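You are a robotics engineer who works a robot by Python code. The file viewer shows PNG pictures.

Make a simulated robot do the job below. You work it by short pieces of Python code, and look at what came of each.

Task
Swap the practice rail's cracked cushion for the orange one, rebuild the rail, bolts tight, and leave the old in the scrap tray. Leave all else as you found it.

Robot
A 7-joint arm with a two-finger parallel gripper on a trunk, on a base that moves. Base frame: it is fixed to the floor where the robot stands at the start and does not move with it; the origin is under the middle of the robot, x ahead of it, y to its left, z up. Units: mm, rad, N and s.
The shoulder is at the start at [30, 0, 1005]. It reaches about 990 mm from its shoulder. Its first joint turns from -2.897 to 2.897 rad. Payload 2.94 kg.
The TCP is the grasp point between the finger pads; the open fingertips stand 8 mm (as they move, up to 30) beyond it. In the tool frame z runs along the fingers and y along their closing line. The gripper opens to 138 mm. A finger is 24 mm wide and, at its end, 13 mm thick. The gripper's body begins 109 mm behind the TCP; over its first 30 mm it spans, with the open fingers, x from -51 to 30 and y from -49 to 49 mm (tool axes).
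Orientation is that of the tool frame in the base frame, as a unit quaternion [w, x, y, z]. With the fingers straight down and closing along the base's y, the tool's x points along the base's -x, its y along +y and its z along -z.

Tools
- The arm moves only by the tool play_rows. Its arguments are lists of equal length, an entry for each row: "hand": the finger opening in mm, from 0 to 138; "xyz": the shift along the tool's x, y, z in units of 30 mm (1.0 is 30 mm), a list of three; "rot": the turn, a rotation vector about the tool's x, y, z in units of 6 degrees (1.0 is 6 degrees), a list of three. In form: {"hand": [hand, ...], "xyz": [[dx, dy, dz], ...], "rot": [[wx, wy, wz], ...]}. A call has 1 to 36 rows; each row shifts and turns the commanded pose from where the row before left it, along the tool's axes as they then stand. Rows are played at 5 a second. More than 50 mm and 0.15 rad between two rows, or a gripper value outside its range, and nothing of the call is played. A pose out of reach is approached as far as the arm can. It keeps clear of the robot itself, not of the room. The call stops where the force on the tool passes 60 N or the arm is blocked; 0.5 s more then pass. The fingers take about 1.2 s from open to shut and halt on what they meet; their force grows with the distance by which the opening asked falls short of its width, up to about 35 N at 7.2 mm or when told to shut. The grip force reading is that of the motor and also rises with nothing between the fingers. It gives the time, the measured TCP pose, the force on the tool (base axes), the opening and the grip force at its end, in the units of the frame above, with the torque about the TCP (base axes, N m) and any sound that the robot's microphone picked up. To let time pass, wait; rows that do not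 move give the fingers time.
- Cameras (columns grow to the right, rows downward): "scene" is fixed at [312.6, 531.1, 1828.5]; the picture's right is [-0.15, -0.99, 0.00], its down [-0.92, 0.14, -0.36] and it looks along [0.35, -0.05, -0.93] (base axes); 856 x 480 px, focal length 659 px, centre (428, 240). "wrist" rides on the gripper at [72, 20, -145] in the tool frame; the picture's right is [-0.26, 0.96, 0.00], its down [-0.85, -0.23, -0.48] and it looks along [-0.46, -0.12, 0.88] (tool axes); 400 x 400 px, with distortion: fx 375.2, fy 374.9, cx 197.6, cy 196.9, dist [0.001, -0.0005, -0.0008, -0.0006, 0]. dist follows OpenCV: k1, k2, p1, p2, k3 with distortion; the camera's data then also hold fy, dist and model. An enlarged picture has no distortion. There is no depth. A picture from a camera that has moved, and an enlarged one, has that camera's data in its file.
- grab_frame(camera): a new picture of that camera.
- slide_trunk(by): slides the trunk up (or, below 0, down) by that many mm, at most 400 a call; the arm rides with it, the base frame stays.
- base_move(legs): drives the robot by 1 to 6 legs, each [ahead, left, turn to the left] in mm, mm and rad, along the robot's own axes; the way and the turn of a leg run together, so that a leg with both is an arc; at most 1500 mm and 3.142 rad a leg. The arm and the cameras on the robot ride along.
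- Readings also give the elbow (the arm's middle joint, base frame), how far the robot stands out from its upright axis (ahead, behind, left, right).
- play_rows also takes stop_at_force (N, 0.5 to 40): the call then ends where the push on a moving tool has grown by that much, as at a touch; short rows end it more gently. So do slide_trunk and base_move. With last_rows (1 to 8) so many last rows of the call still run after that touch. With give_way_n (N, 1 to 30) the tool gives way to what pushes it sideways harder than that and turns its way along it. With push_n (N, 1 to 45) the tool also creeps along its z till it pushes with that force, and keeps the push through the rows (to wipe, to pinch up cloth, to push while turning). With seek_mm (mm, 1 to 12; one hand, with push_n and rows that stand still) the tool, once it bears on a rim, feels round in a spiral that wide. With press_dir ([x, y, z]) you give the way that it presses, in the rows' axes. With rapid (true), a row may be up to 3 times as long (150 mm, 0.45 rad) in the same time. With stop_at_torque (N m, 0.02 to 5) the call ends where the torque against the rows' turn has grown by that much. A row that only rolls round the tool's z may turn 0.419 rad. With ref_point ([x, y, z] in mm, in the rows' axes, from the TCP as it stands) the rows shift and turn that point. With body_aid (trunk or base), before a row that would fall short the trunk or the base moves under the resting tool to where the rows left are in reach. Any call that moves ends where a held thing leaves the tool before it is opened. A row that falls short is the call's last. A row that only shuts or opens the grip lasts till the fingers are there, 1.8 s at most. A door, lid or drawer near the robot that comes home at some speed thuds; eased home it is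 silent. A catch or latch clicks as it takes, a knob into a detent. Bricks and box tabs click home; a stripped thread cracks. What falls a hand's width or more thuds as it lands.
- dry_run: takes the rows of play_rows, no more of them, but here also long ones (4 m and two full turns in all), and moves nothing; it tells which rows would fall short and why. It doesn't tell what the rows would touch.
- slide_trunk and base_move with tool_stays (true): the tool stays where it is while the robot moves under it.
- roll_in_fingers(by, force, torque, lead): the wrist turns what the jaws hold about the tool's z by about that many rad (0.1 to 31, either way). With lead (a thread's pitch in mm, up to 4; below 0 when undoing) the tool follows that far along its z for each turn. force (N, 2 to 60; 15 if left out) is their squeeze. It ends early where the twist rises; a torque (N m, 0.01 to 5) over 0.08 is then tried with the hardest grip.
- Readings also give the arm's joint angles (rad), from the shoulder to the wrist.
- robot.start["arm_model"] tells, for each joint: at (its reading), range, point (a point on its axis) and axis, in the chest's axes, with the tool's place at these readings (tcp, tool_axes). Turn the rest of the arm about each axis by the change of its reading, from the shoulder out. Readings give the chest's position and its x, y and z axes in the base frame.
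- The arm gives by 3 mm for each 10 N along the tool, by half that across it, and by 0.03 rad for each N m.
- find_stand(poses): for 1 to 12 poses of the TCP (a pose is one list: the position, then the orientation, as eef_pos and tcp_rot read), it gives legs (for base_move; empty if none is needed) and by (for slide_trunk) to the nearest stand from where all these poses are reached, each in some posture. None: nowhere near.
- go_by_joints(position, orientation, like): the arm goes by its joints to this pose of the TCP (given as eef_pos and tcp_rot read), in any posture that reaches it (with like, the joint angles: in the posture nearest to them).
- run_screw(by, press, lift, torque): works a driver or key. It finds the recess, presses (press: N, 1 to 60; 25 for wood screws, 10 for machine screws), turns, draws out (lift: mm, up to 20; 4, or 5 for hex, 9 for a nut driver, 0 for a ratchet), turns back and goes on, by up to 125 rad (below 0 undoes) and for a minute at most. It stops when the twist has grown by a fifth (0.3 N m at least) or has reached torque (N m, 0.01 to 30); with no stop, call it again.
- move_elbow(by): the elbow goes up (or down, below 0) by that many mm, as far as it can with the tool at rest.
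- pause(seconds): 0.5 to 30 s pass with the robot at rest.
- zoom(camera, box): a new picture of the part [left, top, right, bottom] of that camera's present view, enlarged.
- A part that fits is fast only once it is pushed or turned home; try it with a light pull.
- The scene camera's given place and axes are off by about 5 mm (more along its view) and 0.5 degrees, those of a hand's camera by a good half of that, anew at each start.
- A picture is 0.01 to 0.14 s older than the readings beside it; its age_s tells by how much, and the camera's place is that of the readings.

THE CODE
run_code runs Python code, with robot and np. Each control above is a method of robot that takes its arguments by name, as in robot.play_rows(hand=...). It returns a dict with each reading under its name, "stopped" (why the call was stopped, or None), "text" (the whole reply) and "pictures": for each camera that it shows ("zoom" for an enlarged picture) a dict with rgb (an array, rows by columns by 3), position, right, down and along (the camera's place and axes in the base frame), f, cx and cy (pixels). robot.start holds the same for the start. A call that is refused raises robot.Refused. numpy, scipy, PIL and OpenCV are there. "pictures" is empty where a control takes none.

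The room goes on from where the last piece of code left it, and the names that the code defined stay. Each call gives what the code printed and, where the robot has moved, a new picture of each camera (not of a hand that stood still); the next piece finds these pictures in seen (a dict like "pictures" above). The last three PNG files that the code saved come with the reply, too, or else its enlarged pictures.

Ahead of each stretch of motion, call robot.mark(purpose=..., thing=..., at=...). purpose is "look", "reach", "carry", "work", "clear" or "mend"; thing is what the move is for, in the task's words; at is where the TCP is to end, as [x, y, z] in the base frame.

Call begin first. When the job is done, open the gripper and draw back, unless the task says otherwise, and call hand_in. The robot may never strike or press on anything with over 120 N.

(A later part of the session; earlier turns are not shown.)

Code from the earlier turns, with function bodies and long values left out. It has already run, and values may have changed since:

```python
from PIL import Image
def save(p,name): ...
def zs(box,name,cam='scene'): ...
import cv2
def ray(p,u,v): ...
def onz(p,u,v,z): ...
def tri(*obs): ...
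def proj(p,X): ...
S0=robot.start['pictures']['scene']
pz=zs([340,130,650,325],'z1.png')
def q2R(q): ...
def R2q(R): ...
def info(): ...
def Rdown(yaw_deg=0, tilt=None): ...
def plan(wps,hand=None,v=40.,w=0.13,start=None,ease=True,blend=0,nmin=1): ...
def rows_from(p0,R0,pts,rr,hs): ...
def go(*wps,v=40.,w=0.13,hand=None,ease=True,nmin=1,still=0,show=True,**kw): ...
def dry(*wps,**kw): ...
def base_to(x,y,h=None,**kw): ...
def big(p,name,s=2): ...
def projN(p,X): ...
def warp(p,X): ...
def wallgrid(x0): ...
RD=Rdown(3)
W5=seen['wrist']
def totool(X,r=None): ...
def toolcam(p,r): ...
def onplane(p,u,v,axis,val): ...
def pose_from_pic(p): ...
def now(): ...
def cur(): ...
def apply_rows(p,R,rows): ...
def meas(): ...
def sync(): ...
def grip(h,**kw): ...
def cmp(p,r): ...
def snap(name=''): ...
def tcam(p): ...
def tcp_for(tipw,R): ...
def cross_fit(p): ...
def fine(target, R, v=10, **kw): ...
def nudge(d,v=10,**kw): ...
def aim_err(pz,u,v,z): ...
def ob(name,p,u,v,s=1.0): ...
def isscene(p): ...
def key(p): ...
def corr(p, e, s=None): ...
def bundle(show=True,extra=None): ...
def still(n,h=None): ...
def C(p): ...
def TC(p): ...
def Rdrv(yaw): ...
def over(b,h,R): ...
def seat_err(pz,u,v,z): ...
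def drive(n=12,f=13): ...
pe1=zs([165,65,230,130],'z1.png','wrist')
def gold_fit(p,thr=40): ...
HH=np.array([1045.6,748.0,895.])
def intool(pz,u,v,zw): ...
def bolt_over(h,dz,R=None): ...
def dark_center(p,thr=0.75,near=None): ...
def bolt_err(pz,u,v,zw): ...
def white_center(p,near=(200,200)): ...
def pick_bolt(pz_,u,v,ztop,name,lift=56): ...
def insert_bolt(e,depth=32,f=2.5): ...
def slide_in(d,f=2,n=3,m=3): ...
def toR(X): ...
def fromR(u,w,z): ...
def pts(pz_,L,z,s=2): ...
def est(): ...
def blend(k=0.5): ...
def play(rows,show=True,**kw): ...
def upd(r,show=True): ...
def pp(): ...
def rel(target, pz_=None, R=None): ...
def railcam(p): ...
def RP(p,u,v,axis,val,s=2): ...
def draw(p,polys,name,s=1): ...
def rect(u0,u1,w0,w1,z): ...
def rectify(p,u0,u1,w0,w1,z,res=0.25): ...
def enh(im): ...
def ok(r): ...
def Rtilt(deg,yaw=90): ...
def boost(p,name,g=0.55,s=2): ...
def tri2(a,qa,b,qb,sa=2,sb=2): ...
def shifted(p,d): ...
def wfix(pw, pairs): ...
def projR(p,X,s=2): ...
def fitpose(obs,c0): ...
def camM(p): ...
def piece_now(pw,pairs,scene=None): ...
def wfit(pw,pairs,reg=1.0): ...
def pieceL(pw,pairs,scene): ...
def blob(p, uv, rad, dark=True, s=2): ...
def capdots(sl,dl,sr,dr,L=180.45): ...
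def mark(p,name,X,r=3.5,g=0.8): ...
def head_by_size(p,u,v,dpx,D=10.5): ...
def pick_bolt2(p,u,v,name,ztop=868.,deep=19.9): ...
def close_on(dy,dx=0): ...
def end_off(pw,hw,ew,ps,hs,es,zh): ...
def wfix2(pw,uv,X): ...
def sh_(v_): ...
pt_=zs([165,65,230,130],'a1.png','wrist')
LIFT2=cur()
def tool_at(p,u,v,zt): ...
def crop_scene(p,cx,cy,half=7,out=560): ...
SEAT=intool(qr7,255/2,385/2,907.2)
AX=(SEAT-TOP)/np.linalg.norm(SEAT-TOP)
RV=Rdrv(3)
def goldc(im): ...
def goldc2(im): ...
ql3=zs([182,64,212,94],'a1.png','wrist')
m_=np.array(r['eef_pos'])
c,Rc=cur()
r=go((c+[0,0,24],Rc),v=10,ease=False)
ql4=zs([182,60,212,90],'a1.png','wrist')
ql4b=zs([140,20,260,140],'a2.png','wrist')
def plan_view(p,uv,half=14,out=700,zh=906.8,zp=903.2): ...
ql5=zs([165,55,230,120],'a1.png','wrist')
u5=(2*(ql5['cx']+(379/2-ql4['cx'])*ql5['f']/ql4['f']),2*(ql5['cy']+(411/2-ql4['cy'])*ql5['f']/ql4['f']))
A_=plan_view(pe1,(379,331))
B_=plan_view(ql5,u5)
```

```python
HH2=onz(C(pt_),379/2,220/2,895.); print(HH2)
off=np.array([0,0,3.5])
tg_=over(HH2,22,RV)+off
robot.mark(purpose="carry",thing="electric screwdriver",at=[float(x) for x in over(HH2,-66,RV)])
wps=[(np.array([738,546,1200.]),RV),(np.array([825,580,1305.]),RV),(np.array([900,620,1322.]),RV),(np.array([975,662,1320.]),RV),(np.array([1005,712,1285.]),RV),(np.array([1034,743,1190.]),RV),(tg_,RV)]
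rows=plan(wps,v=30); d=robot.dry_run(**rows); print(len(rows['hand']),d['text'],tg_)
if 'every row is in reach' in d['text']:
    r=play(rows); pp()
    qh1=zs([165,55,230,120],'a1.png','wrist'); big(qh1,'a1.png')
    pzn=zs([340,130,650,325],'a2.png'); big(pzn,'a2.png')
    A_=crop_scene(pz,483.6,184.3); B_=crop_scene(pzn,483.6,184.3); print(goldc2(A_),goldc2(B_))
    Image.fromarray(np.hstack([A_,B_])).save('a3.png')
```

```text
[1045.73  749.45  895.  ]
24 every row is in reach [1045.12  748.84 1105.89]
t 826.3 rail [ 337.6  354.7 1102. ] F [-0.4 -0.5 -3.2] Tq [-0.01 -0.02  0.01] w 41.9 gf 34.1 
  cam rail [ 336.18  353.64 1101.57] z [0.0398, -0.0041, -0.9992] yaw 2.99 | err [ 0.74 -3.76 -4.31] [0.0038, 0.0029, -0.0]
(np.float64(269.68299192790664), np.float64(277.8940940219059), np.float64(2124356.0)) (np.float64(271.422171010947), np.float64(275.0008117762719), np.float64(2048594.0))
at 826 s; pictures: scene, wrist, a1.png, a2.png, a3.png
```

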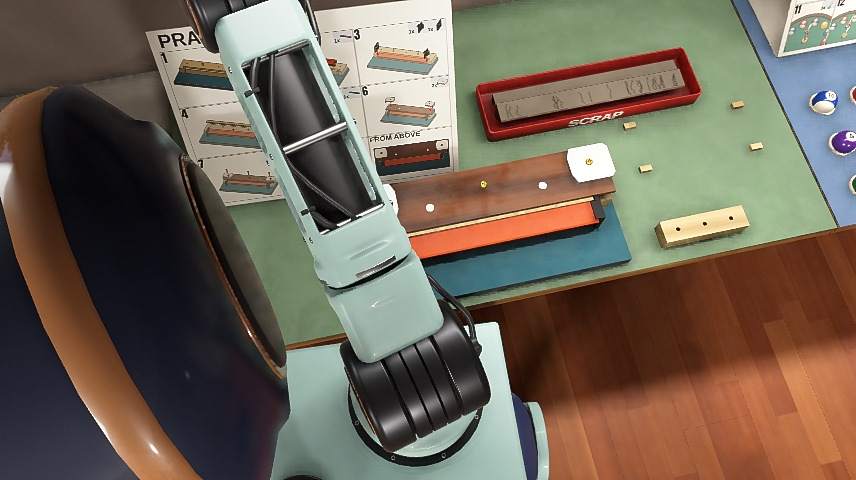

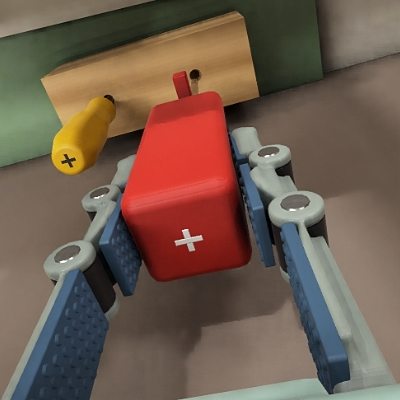

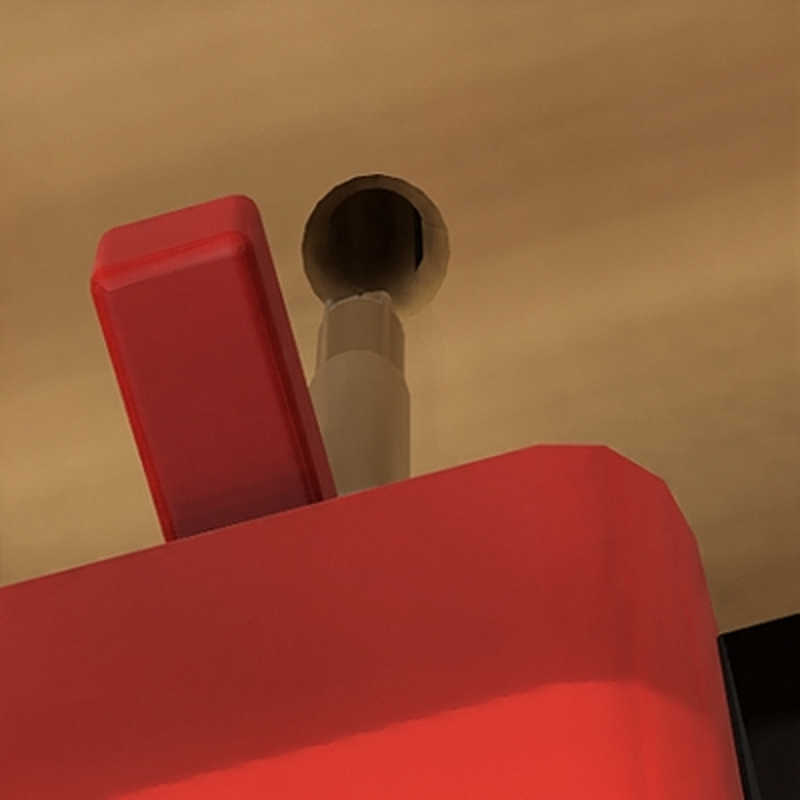

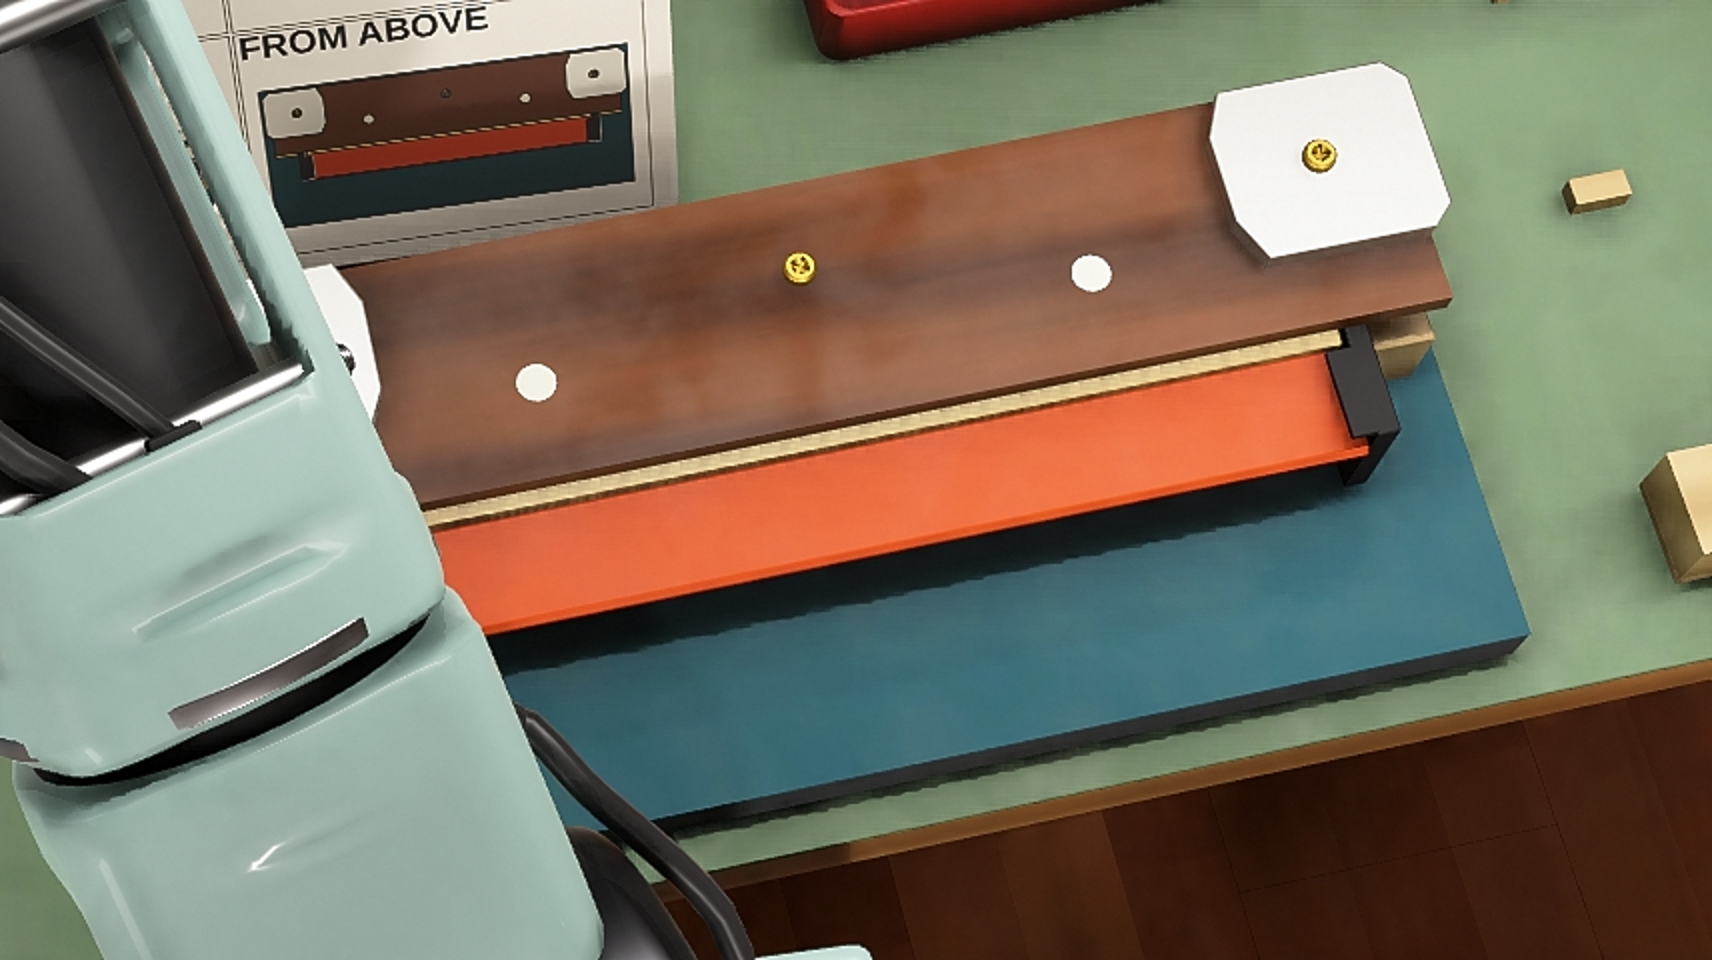

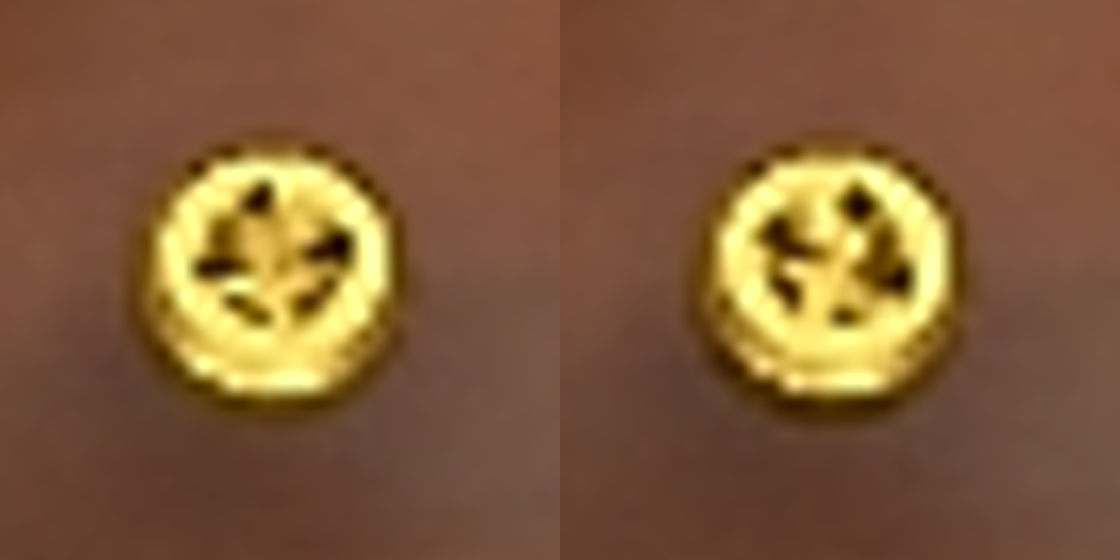

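```python
from scipy import ndimage as ndi
def outline_c(im,thr):
    f_=im.astype(float); m=(f_[...,1]-0.6*f_[...,2])>thr; m=ndi.binary_fill_holes(m); lab,n=ndi.label(m); k=lab[280,270]; m=lab==k
    yy,xx=np.nonzero(m); return round(xx.mean(),2),round(yy.mean(),2),len(xx)
for thr in (80,100,120,140): print(thr,outline_c(A_,thr),outline_c(B_,thr))
a0=proj(C(pz),fromR(0,0,899)); a1=proj(C(pz),fromR(0,0,900)); print('px per mm z',(np.array(a1)-np.array(a0))*40/2.4615)
e_,b_=seat_err(qh1,376/2,247/2,895.); print('err',e_,b_)
```

```text
80 (np.float64(270.49), np.float64(274.86), 49001) (np.float64(272.09), np.float64(273.75), 47997)
100 (np.float64(270.94), np.float64(273.95), 45037) (np.float64(272.58), np.float64(272.63), 44083)
120 (np.float64(271.64), np.float64(272.83), 41573) (np.float64(273.36), np.float64(271.34), 40637)
140 (np.float64(272.17), np.float64(271.62), 38094) (np.float64(274.7), np.float64(268.21), 36527)
px per mm z [  2.22 -11.1 ]
err [ -1.16   1.3  -21.19] [1044.77  747.7   895.  ]
at 826 s; pictures: none, as the robot has not moved
```

```python
cx_,cy_=400,134
a=pz['rgb'][cy_-12:cy_+12,cx_-12:cx_+12].astype(int); b=pzn['rgb'][cy_-12:cy_+12,cx_-12:cx_+12].astype(int)
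np.set_printoptions(linewidth=220)
print('cols through centre (G)'); 
for dx in (-3,-1,0,1,3): print(a[:,12+dx,1]); print(b[:,12+dx,1]); print()
print('rows'); 
for dy in (-3,-1,1): print(a[12+dy,:,1]); print(b[12+dy,:,1]); print()
dimg=np.clip(128+3*(b-a),0,255).astype(np.uint8)
Image.fromarray(np.hstack([a.astype(np.uint8),b.astype(np.uint8),dimg])).resize((1680,560),Image.NEAREST).save('a1.png')
sM2=zs([471,174,496,194],'a2.png'); big(sM2,'a2.png')
```

```text
cols through centre (G)
[ 79  79  80  78  68 255 225 201 112 103  94  50 251  72 229 235 221 214 236  63  60  61  60  58]
[ 80  80  79  77  67 241 224 175 114  78  42 224  61  59 192 238 218 183 225  51  42  66  60  59]

[ 78  79  79  72 127 255  66  38 136 181 192 195 195 206  95 243 233 209 237  95  59  64  63  59]
[ 79  76  78  74 119 237 230 249 254 233 128 192 222 225 202 239 237 192 224  79  44  63  61  59]

[ 78  80  80  73 124 251 251 201 162 169 158 135 210 209 227 218 229 230 255  88  58  63  63  60]
[ 78  77  79  73 115 239 215 114 189 205 203 208 199 175  65 246 235 211 247  74  43  64  61  60]

[ 78  79  80  78 131 247 234 191 210 204 134 175 204  95 132 210 231 241 255  82  57  66  65  63]
[ 79  79  79  78 122 245 104   7  73 242 224 100 164 188 118 245 234 225 255  66  43  65  64  61]

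[ 81  81  83  80  70 176 242 230 157  62  23 139  70 172 245 241 203 189 143  57  66  69  69  65]
[ 79  78  82  83  71 180 254 254 155  80  79  71  35 185 246 243 203 181 138  43  56  70  67  63]

rows
[ 81  82  80  70  90 239 239 232  82 103 174 181 169 204 175  62  61 254 240  70  82  84  83  84]
[ 78  80  78  77  84 239 247 113  26  78 178 233 205 242 105  80 213 243 241  70  81  84  84  84]

[ 77  78  76  68 101 218 252  57  25  50 118 195 135 175 148 139 126 249 255  79  73  82  84  82]
[ 80  79  78  66  93 216 237 208 110 224 208 192 208 100  63  71  63 255 255  78  73  81  81  83]

[ 72  70  74  59 103 103 250 240 227  72 118 206 209  95  52 172 243 245 144  80  70  76  78  80]
[ 72  73  73  59  98  90 250 243 210  59 210 225 175 188 161 185 163 254 185  81  71  75  77  78]
at 826 s; pictures: a1.png, a2.png
```

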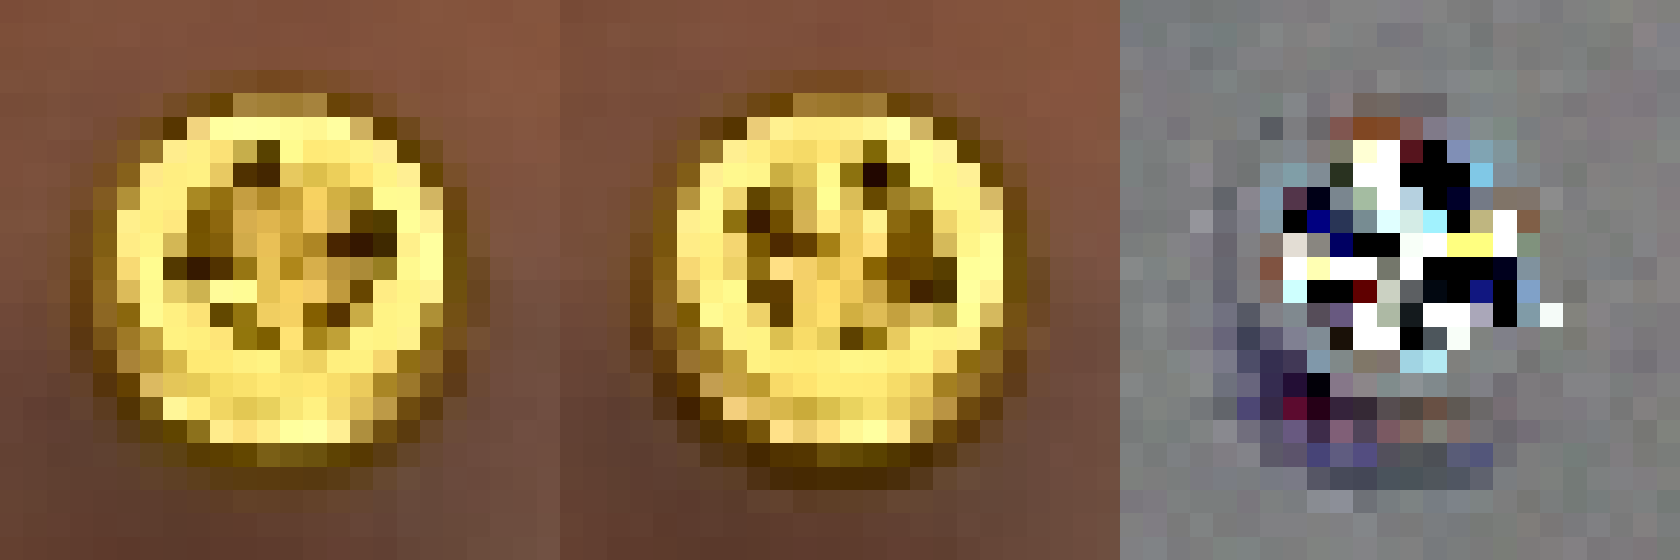

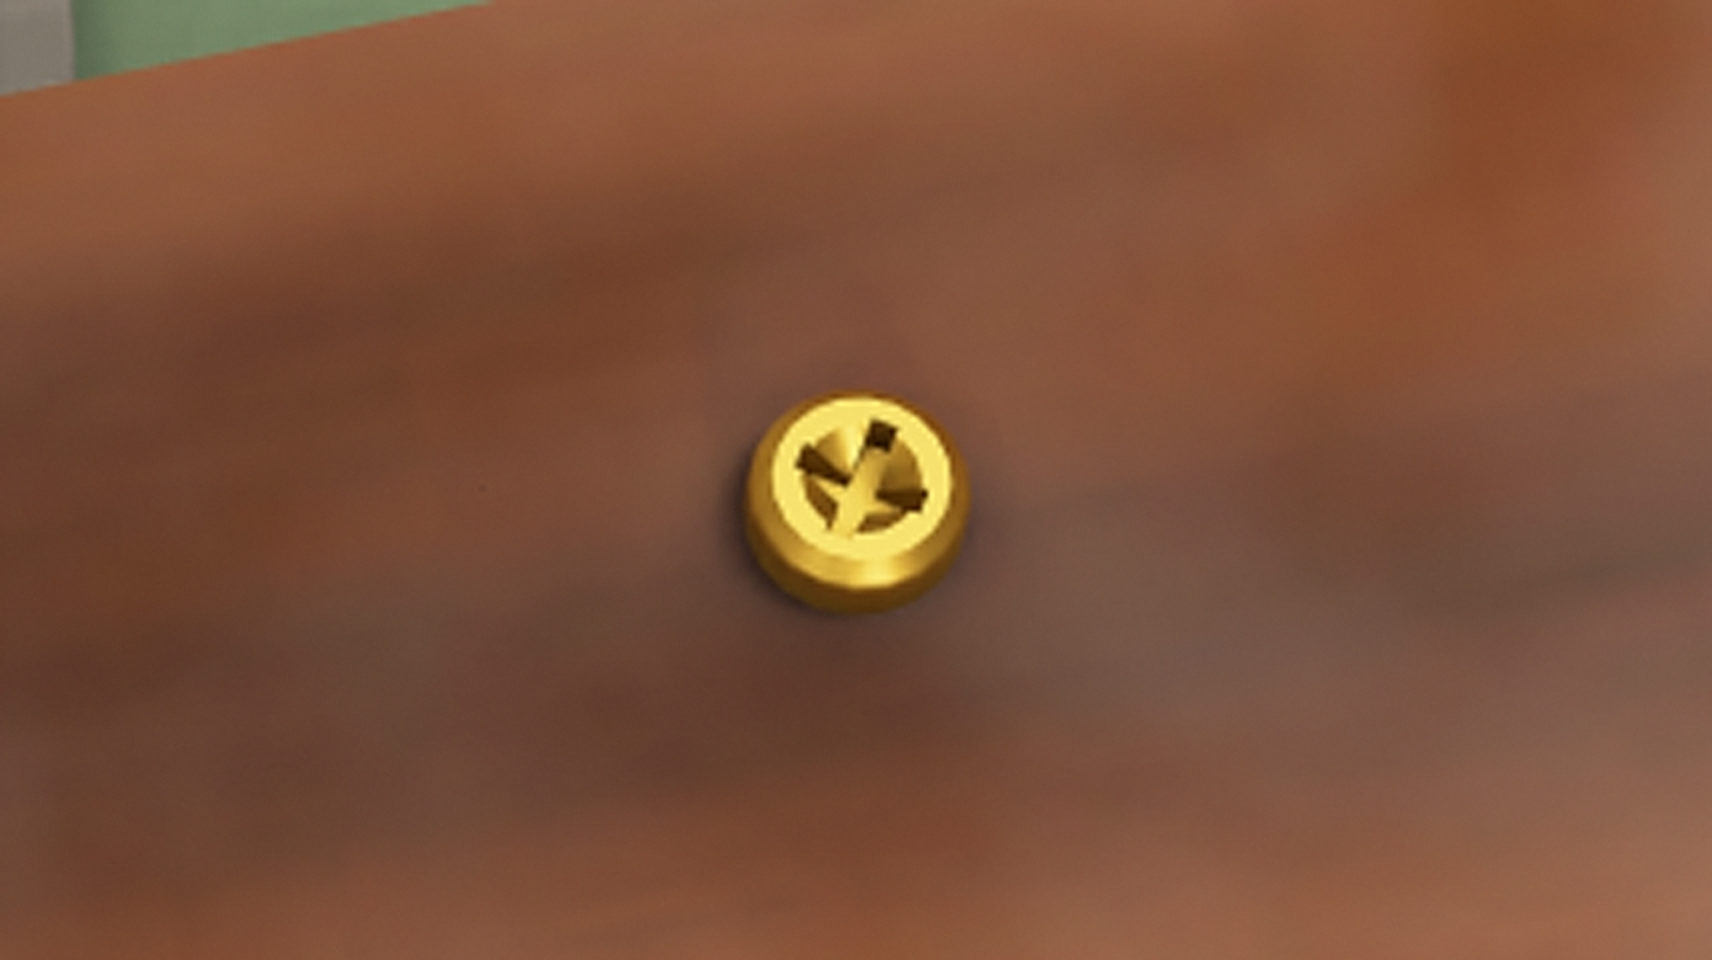

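```python
c,Rc=cur(); d=np.array([-0.6,0.6,0])
r=go((c+d+[0,0,-10],Rc),(c+d+[0,0,-90],Rc),v=5,ease=False,stop_at_force=5); pp()
g=robot.grab_frame(camera='wrist')['pictures']['wrist']; big(g,'a1.png')
```

```text
t 828.6 rail [ 336.   356.2 1067.3] F [ 0.6  0.  -3.6] Tq [-0.02 -0.23  0.02] w 41.9 gf 33.9 stopped in row 9: the force on the tool changed by as much as was asked
  cam rail [ 335.92  356.92 1067.44] z [0.0485, -0.003, -0.9988] yaw 2.99 | err [ 0.87 -1.09  0.07] [0.005, -0.0058, 0.0]
at 829 s; pictures: scene, wrist, a1.png
```

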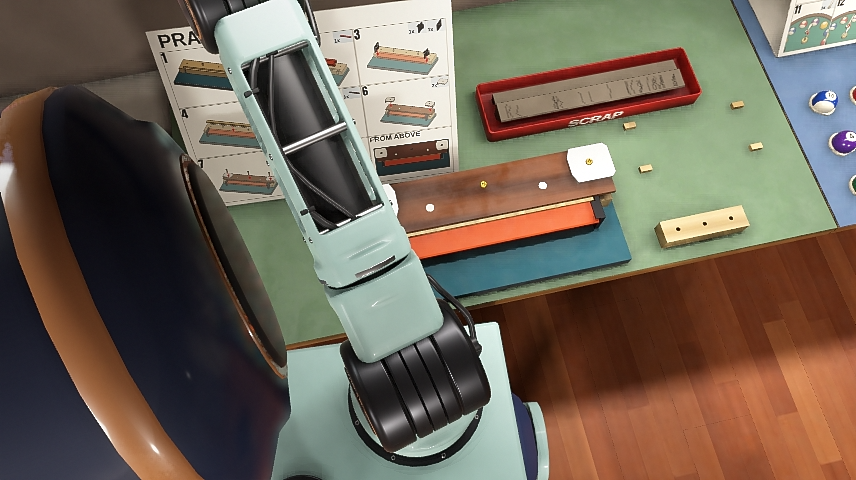

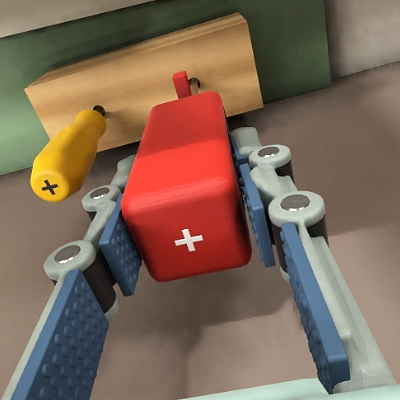

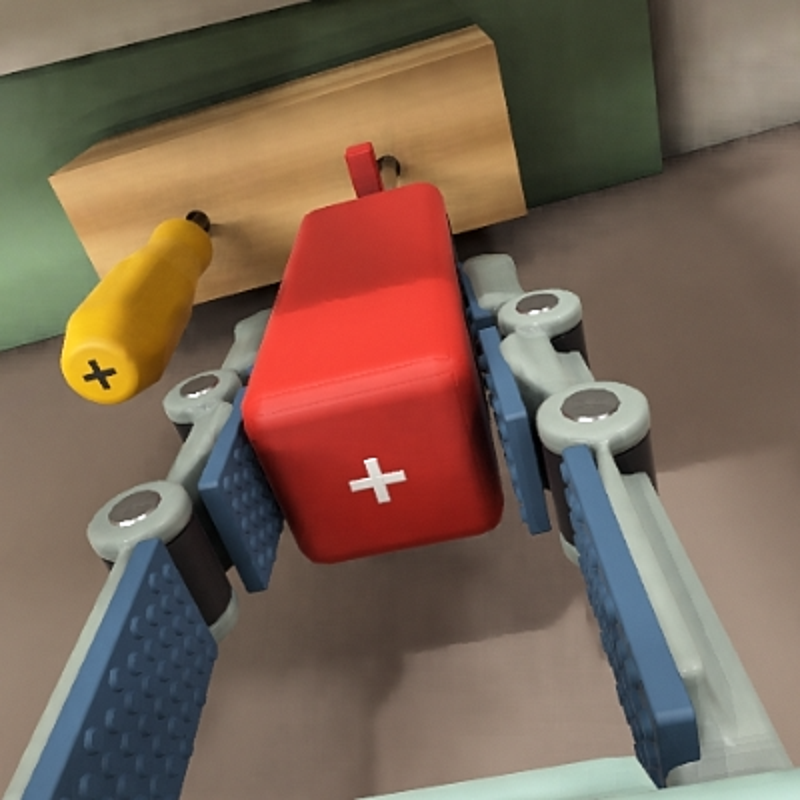

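```python
qh2=zs([175,62,220,107],'a1.png','wrist'); boost(qh2,'a1.png',0.6)
P,R=now(); print(P,P+R.apply(SEAT),R.apply(AX).round(4).tolist(),cur()[0])
```

```text
[1045.39  748.35 1067.44] [1047.07  749.88  882.06] [0.0058, 0.005, -1.0] [1044.52  749.44 1067.37]
at 829 s; pictures: a1.png
```

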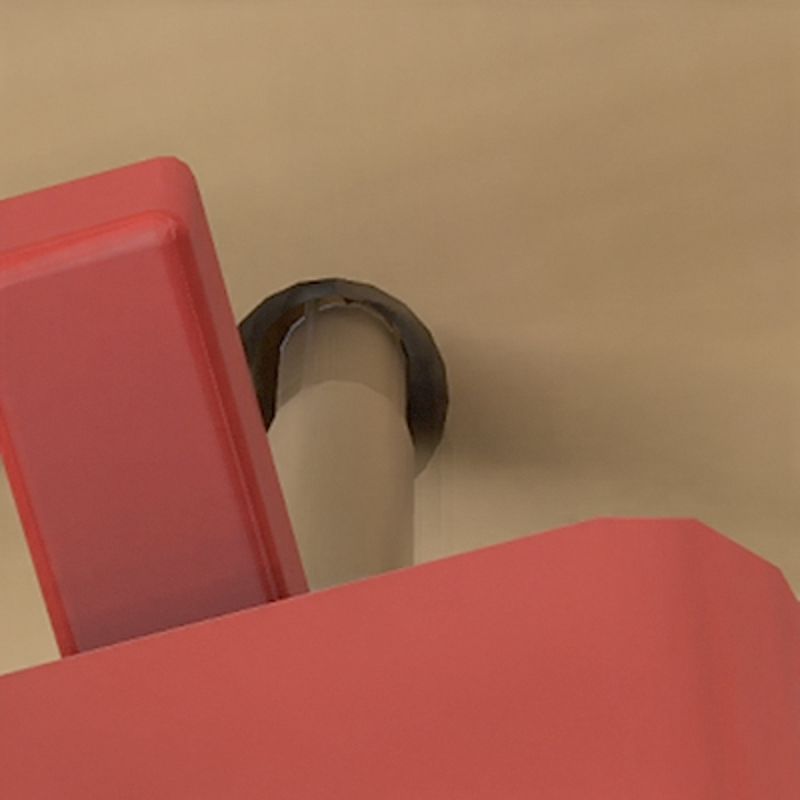

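```python
c,Rc=cur(); d=np.array([1.0,-0.2,0])
r=go((c+d+[0,0,-3],Rc),(c+d+[0,0,-57],Rc),v=4,ease=False,stop_at_force=5); pp()
g=robot.grab_frame(camera='wrist')['pictures']['wrist']; big(g,'a1.png')
```

```text
t 832.5 rail [ 337.1  355.3 1014.1] F [ 0.8  0.2 -1.2] Tq [-0.01 -0.18  0.01] w 41.9 gf 34.1 stopped in row 15: the force on the tool changed by as much as was asked
  cam rail [ 335.77  355.75 1012.87] z [0.0444, -0.0002, -0.999] yaw 3.01 | err [-0.2  -2.07 -0.61] [0.0077, -0.0017, 0.0004]
at 832 s; pictures: scene, wrist, a1.png
```

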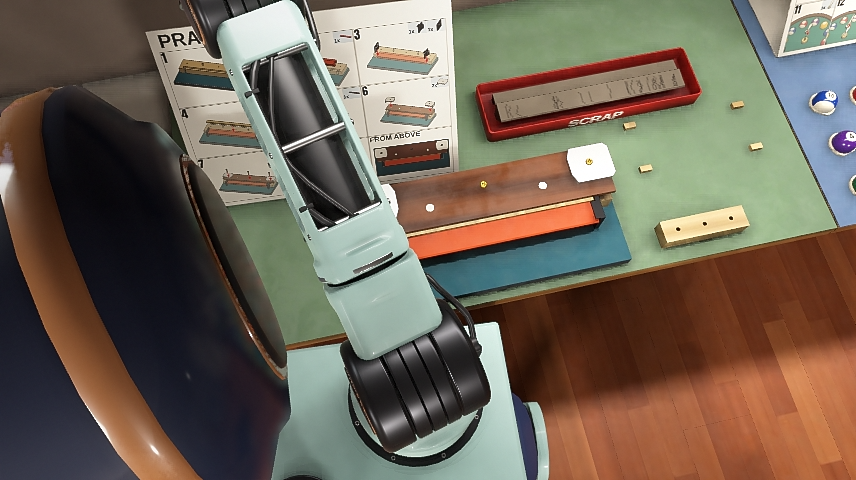

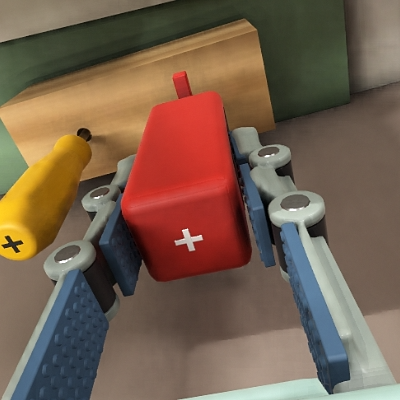

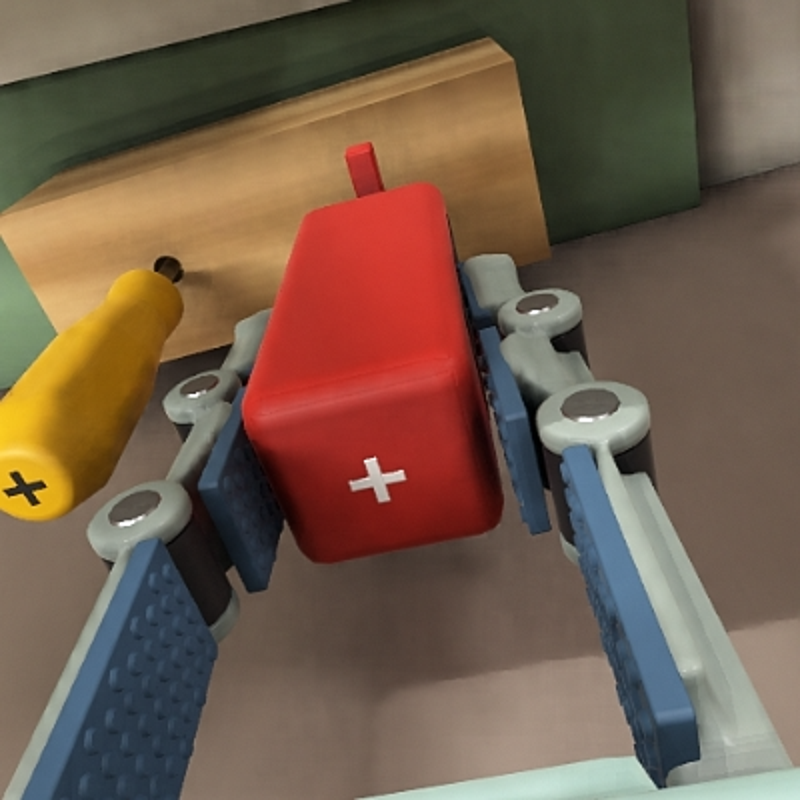

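```python
robot.mark(purpose="clear",thing="electric screwdriver",at=[1040,746,1110])
c,Rc=cur()
r=play(dict(hand=[46,54,60],xyz=[[0,0,0]]*3,rot=[[0,0,0]]*3))
r=go((c+[0,0,20],Rc,60),(c+[-1,0,92],Rc,62),v=20); pp()
g=robot.grab_frame(camera='wrist')['pictures']['wrist']; big(g,'a1.png'); big(W5,'a2.png'); print(sh_(pose_from_pic(W5)))
```

```text
t 833.9 rail [ 336.1  355.6 1013.3] F [-0.3  0.2  0.2] Tq [ 0.02 -0.01  0.02] w 60.3 gf 0.0 mean force: [0.08, 0.02, -0.47]
t 836.1 rail [ 335.8  354.8 1104.7] F [ 0.3 -0.4  0.2] Tq [-0.01  0.02  0.01] w 61.7 gf 0.1 
  cam rail [ 335.49  353.62 1104.1 ] z [0.0371, -0.0003, -0.9993] yaw 2.99 | err [ 0.66 -4.22 -1.39] [0.0076, 0.0056, 0.0]
[[1042.16, 741.03, 1082.55], [-0.26, -0.13, 2.85]]
at 836 s; pictures: scene, wrist, a1.png, a2.png
```

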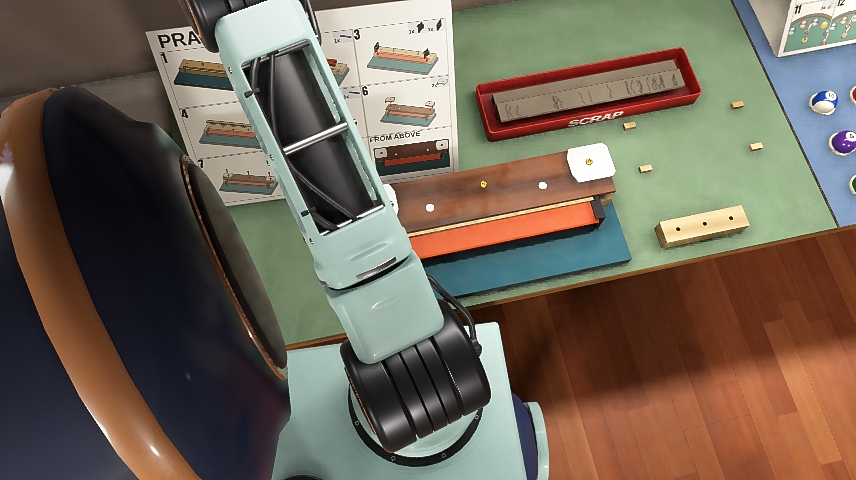

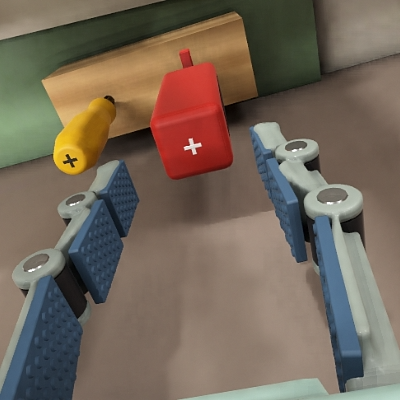

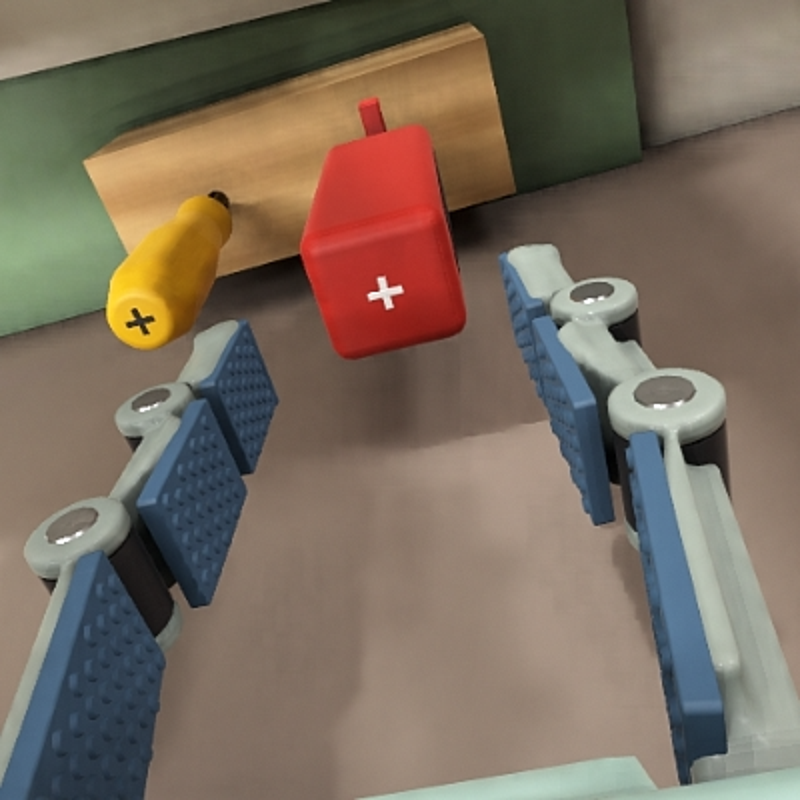

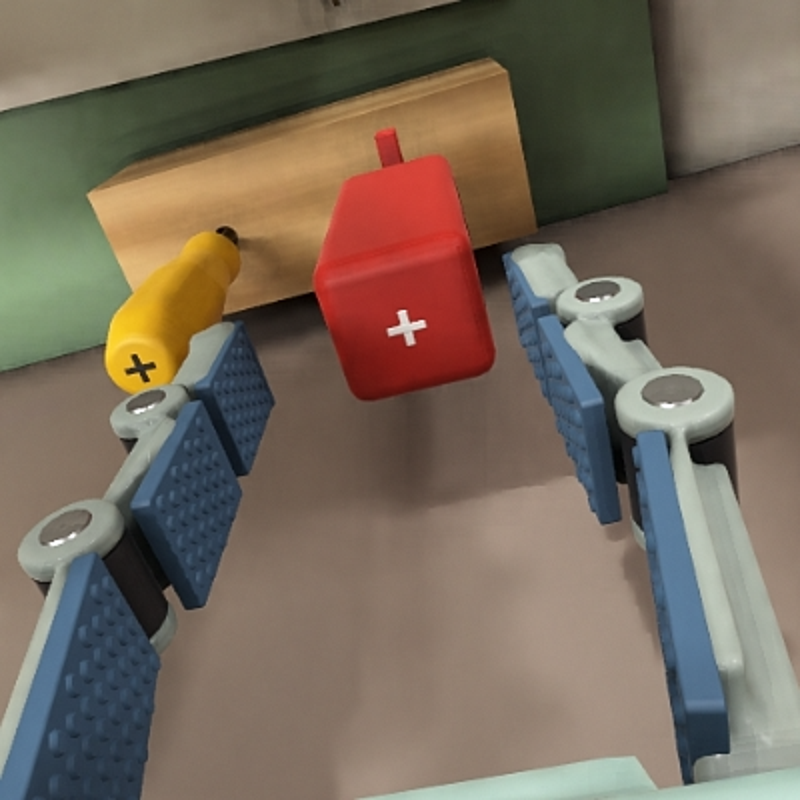

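```python
robot.mark(purpose="clear",thing="practice rail",at=[630,190,1160])
wps=[(np.array([1030,742,1165.]),RD,66),(np.array([935,690,1188.]),RD,90),(np.array([780,450,1180.]),RD,120),(np.array([630,190,1160.]),RD,130)]
rows=plan(wps,v=42); d=robot.dry_run(**rows); print(len(rows['hand']),d['text'])
if 'every row is in reach' in d['text']:
    r=play(rows)
    pzn=zs([340,130,650,325],'a2.png'); big(pzn,'a2.png')
    A_=crop_scene(pz,376,203.5); B_=crop_scene(pzn,376,203.5); print(goldc(A_),goldc(B_))
    Image.fromarray(np.hstack([A_,B_])).save('a3.png')
```

```text
20 every row is in reach
t 840.4 rail [-116.3 -176.8 1157.6] F [0.3 0.2 0.6] Tq [ 0.01  0.01 -0.01] w 128.9 gf 0.1 
(np.float64(265.9534152807274), np.float64(279.40797040586443), np.float64(14835.33227539715)) (np.float64(265.363062450839), np.float64(279.91241813215055), np.float64(14834.958053314087))
at 840 s; pictures: scene, wrist, a2.png, a3.png
```

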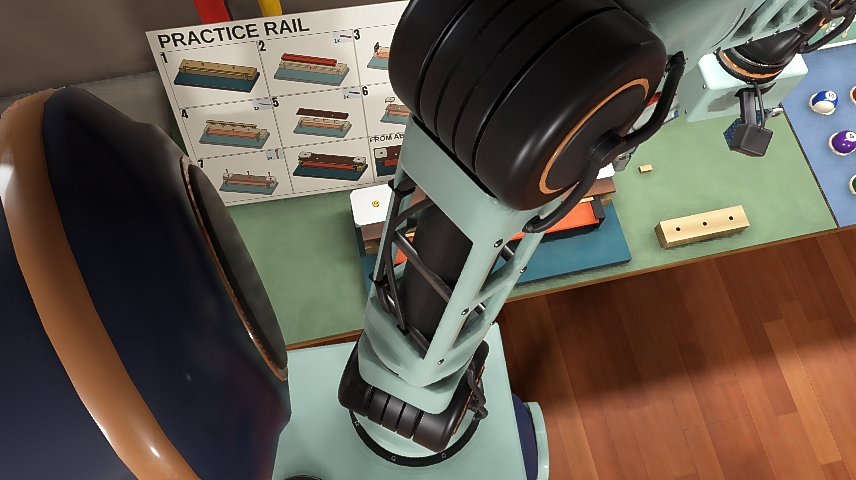

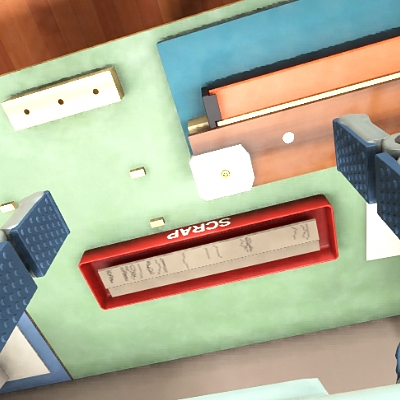

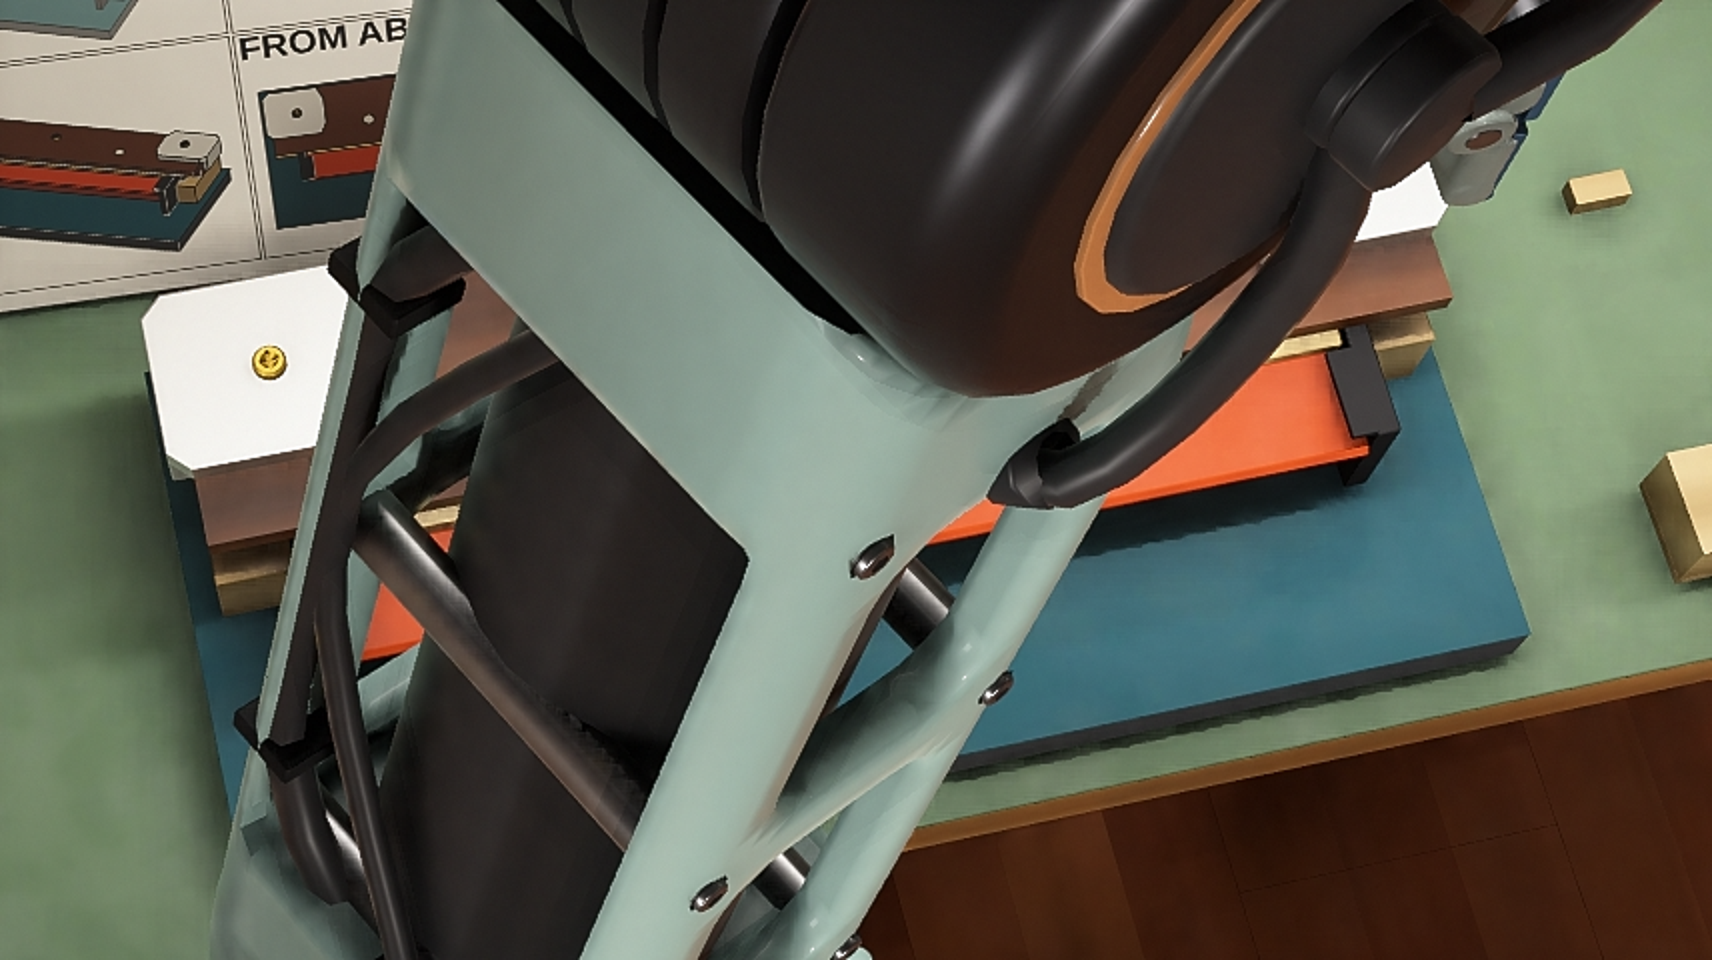

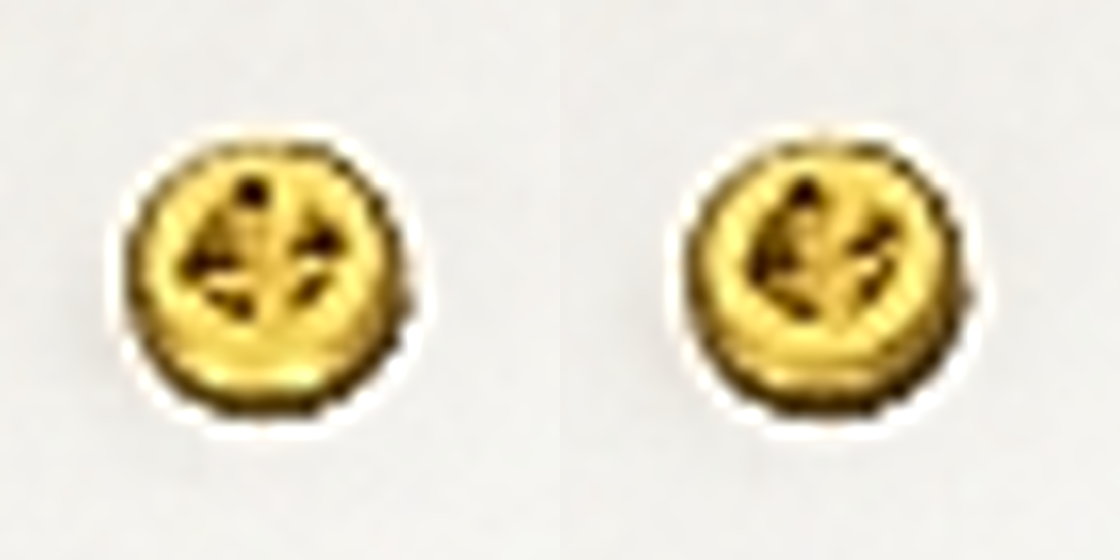

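```python
g=robot.grab_frame(camera='scene')['pictures']['scene']
Image.fromarray(np.vstack([S0['rgb'],g['rgb']])).resize((1284,1440),Image.BICUBIC).save('a1.png')
w_=zs([60,170,360,330],'a2.png','wrist'); big(w_,'a2.png')
```

```text
at 840 s; pictures: a1.png, a2.png
```

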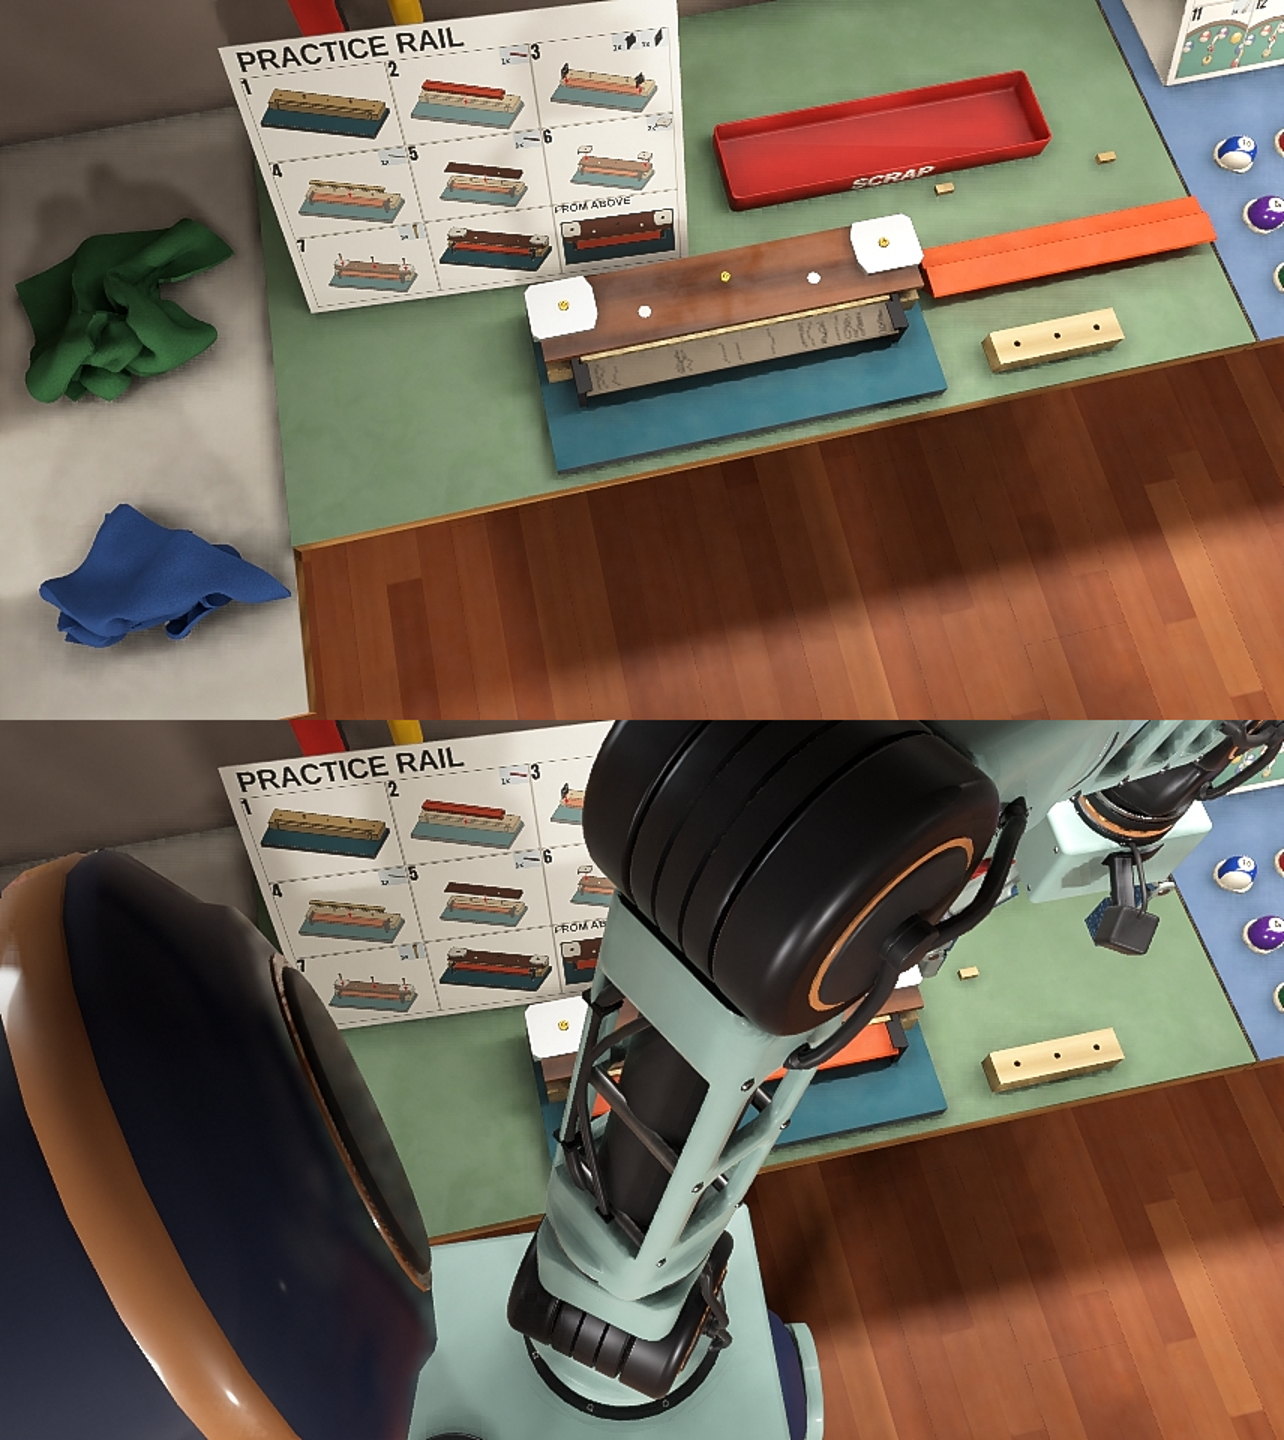

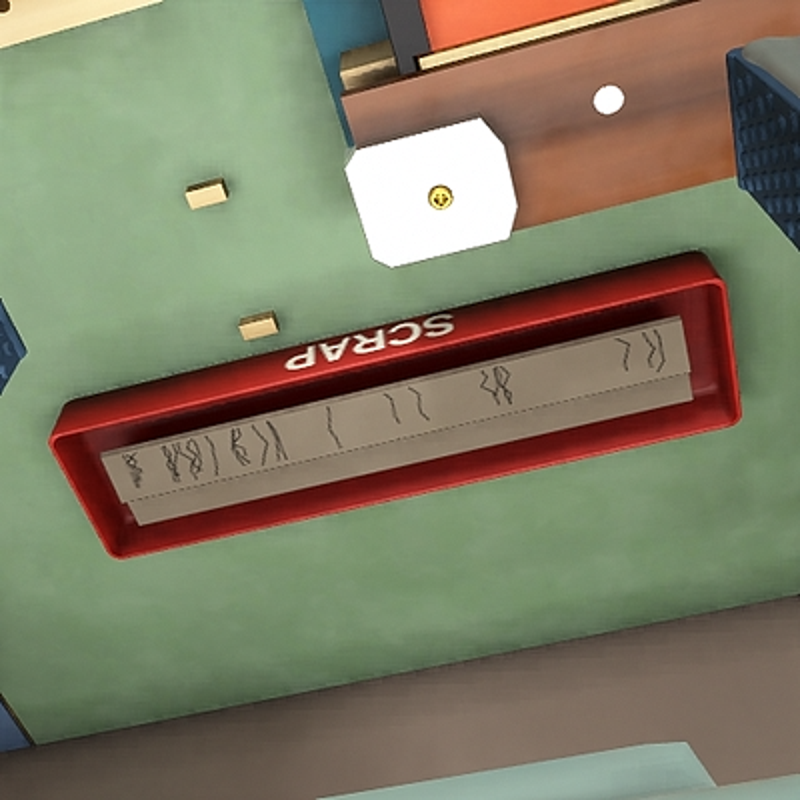

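Request:
hand_in()

```text
Handed in.
```

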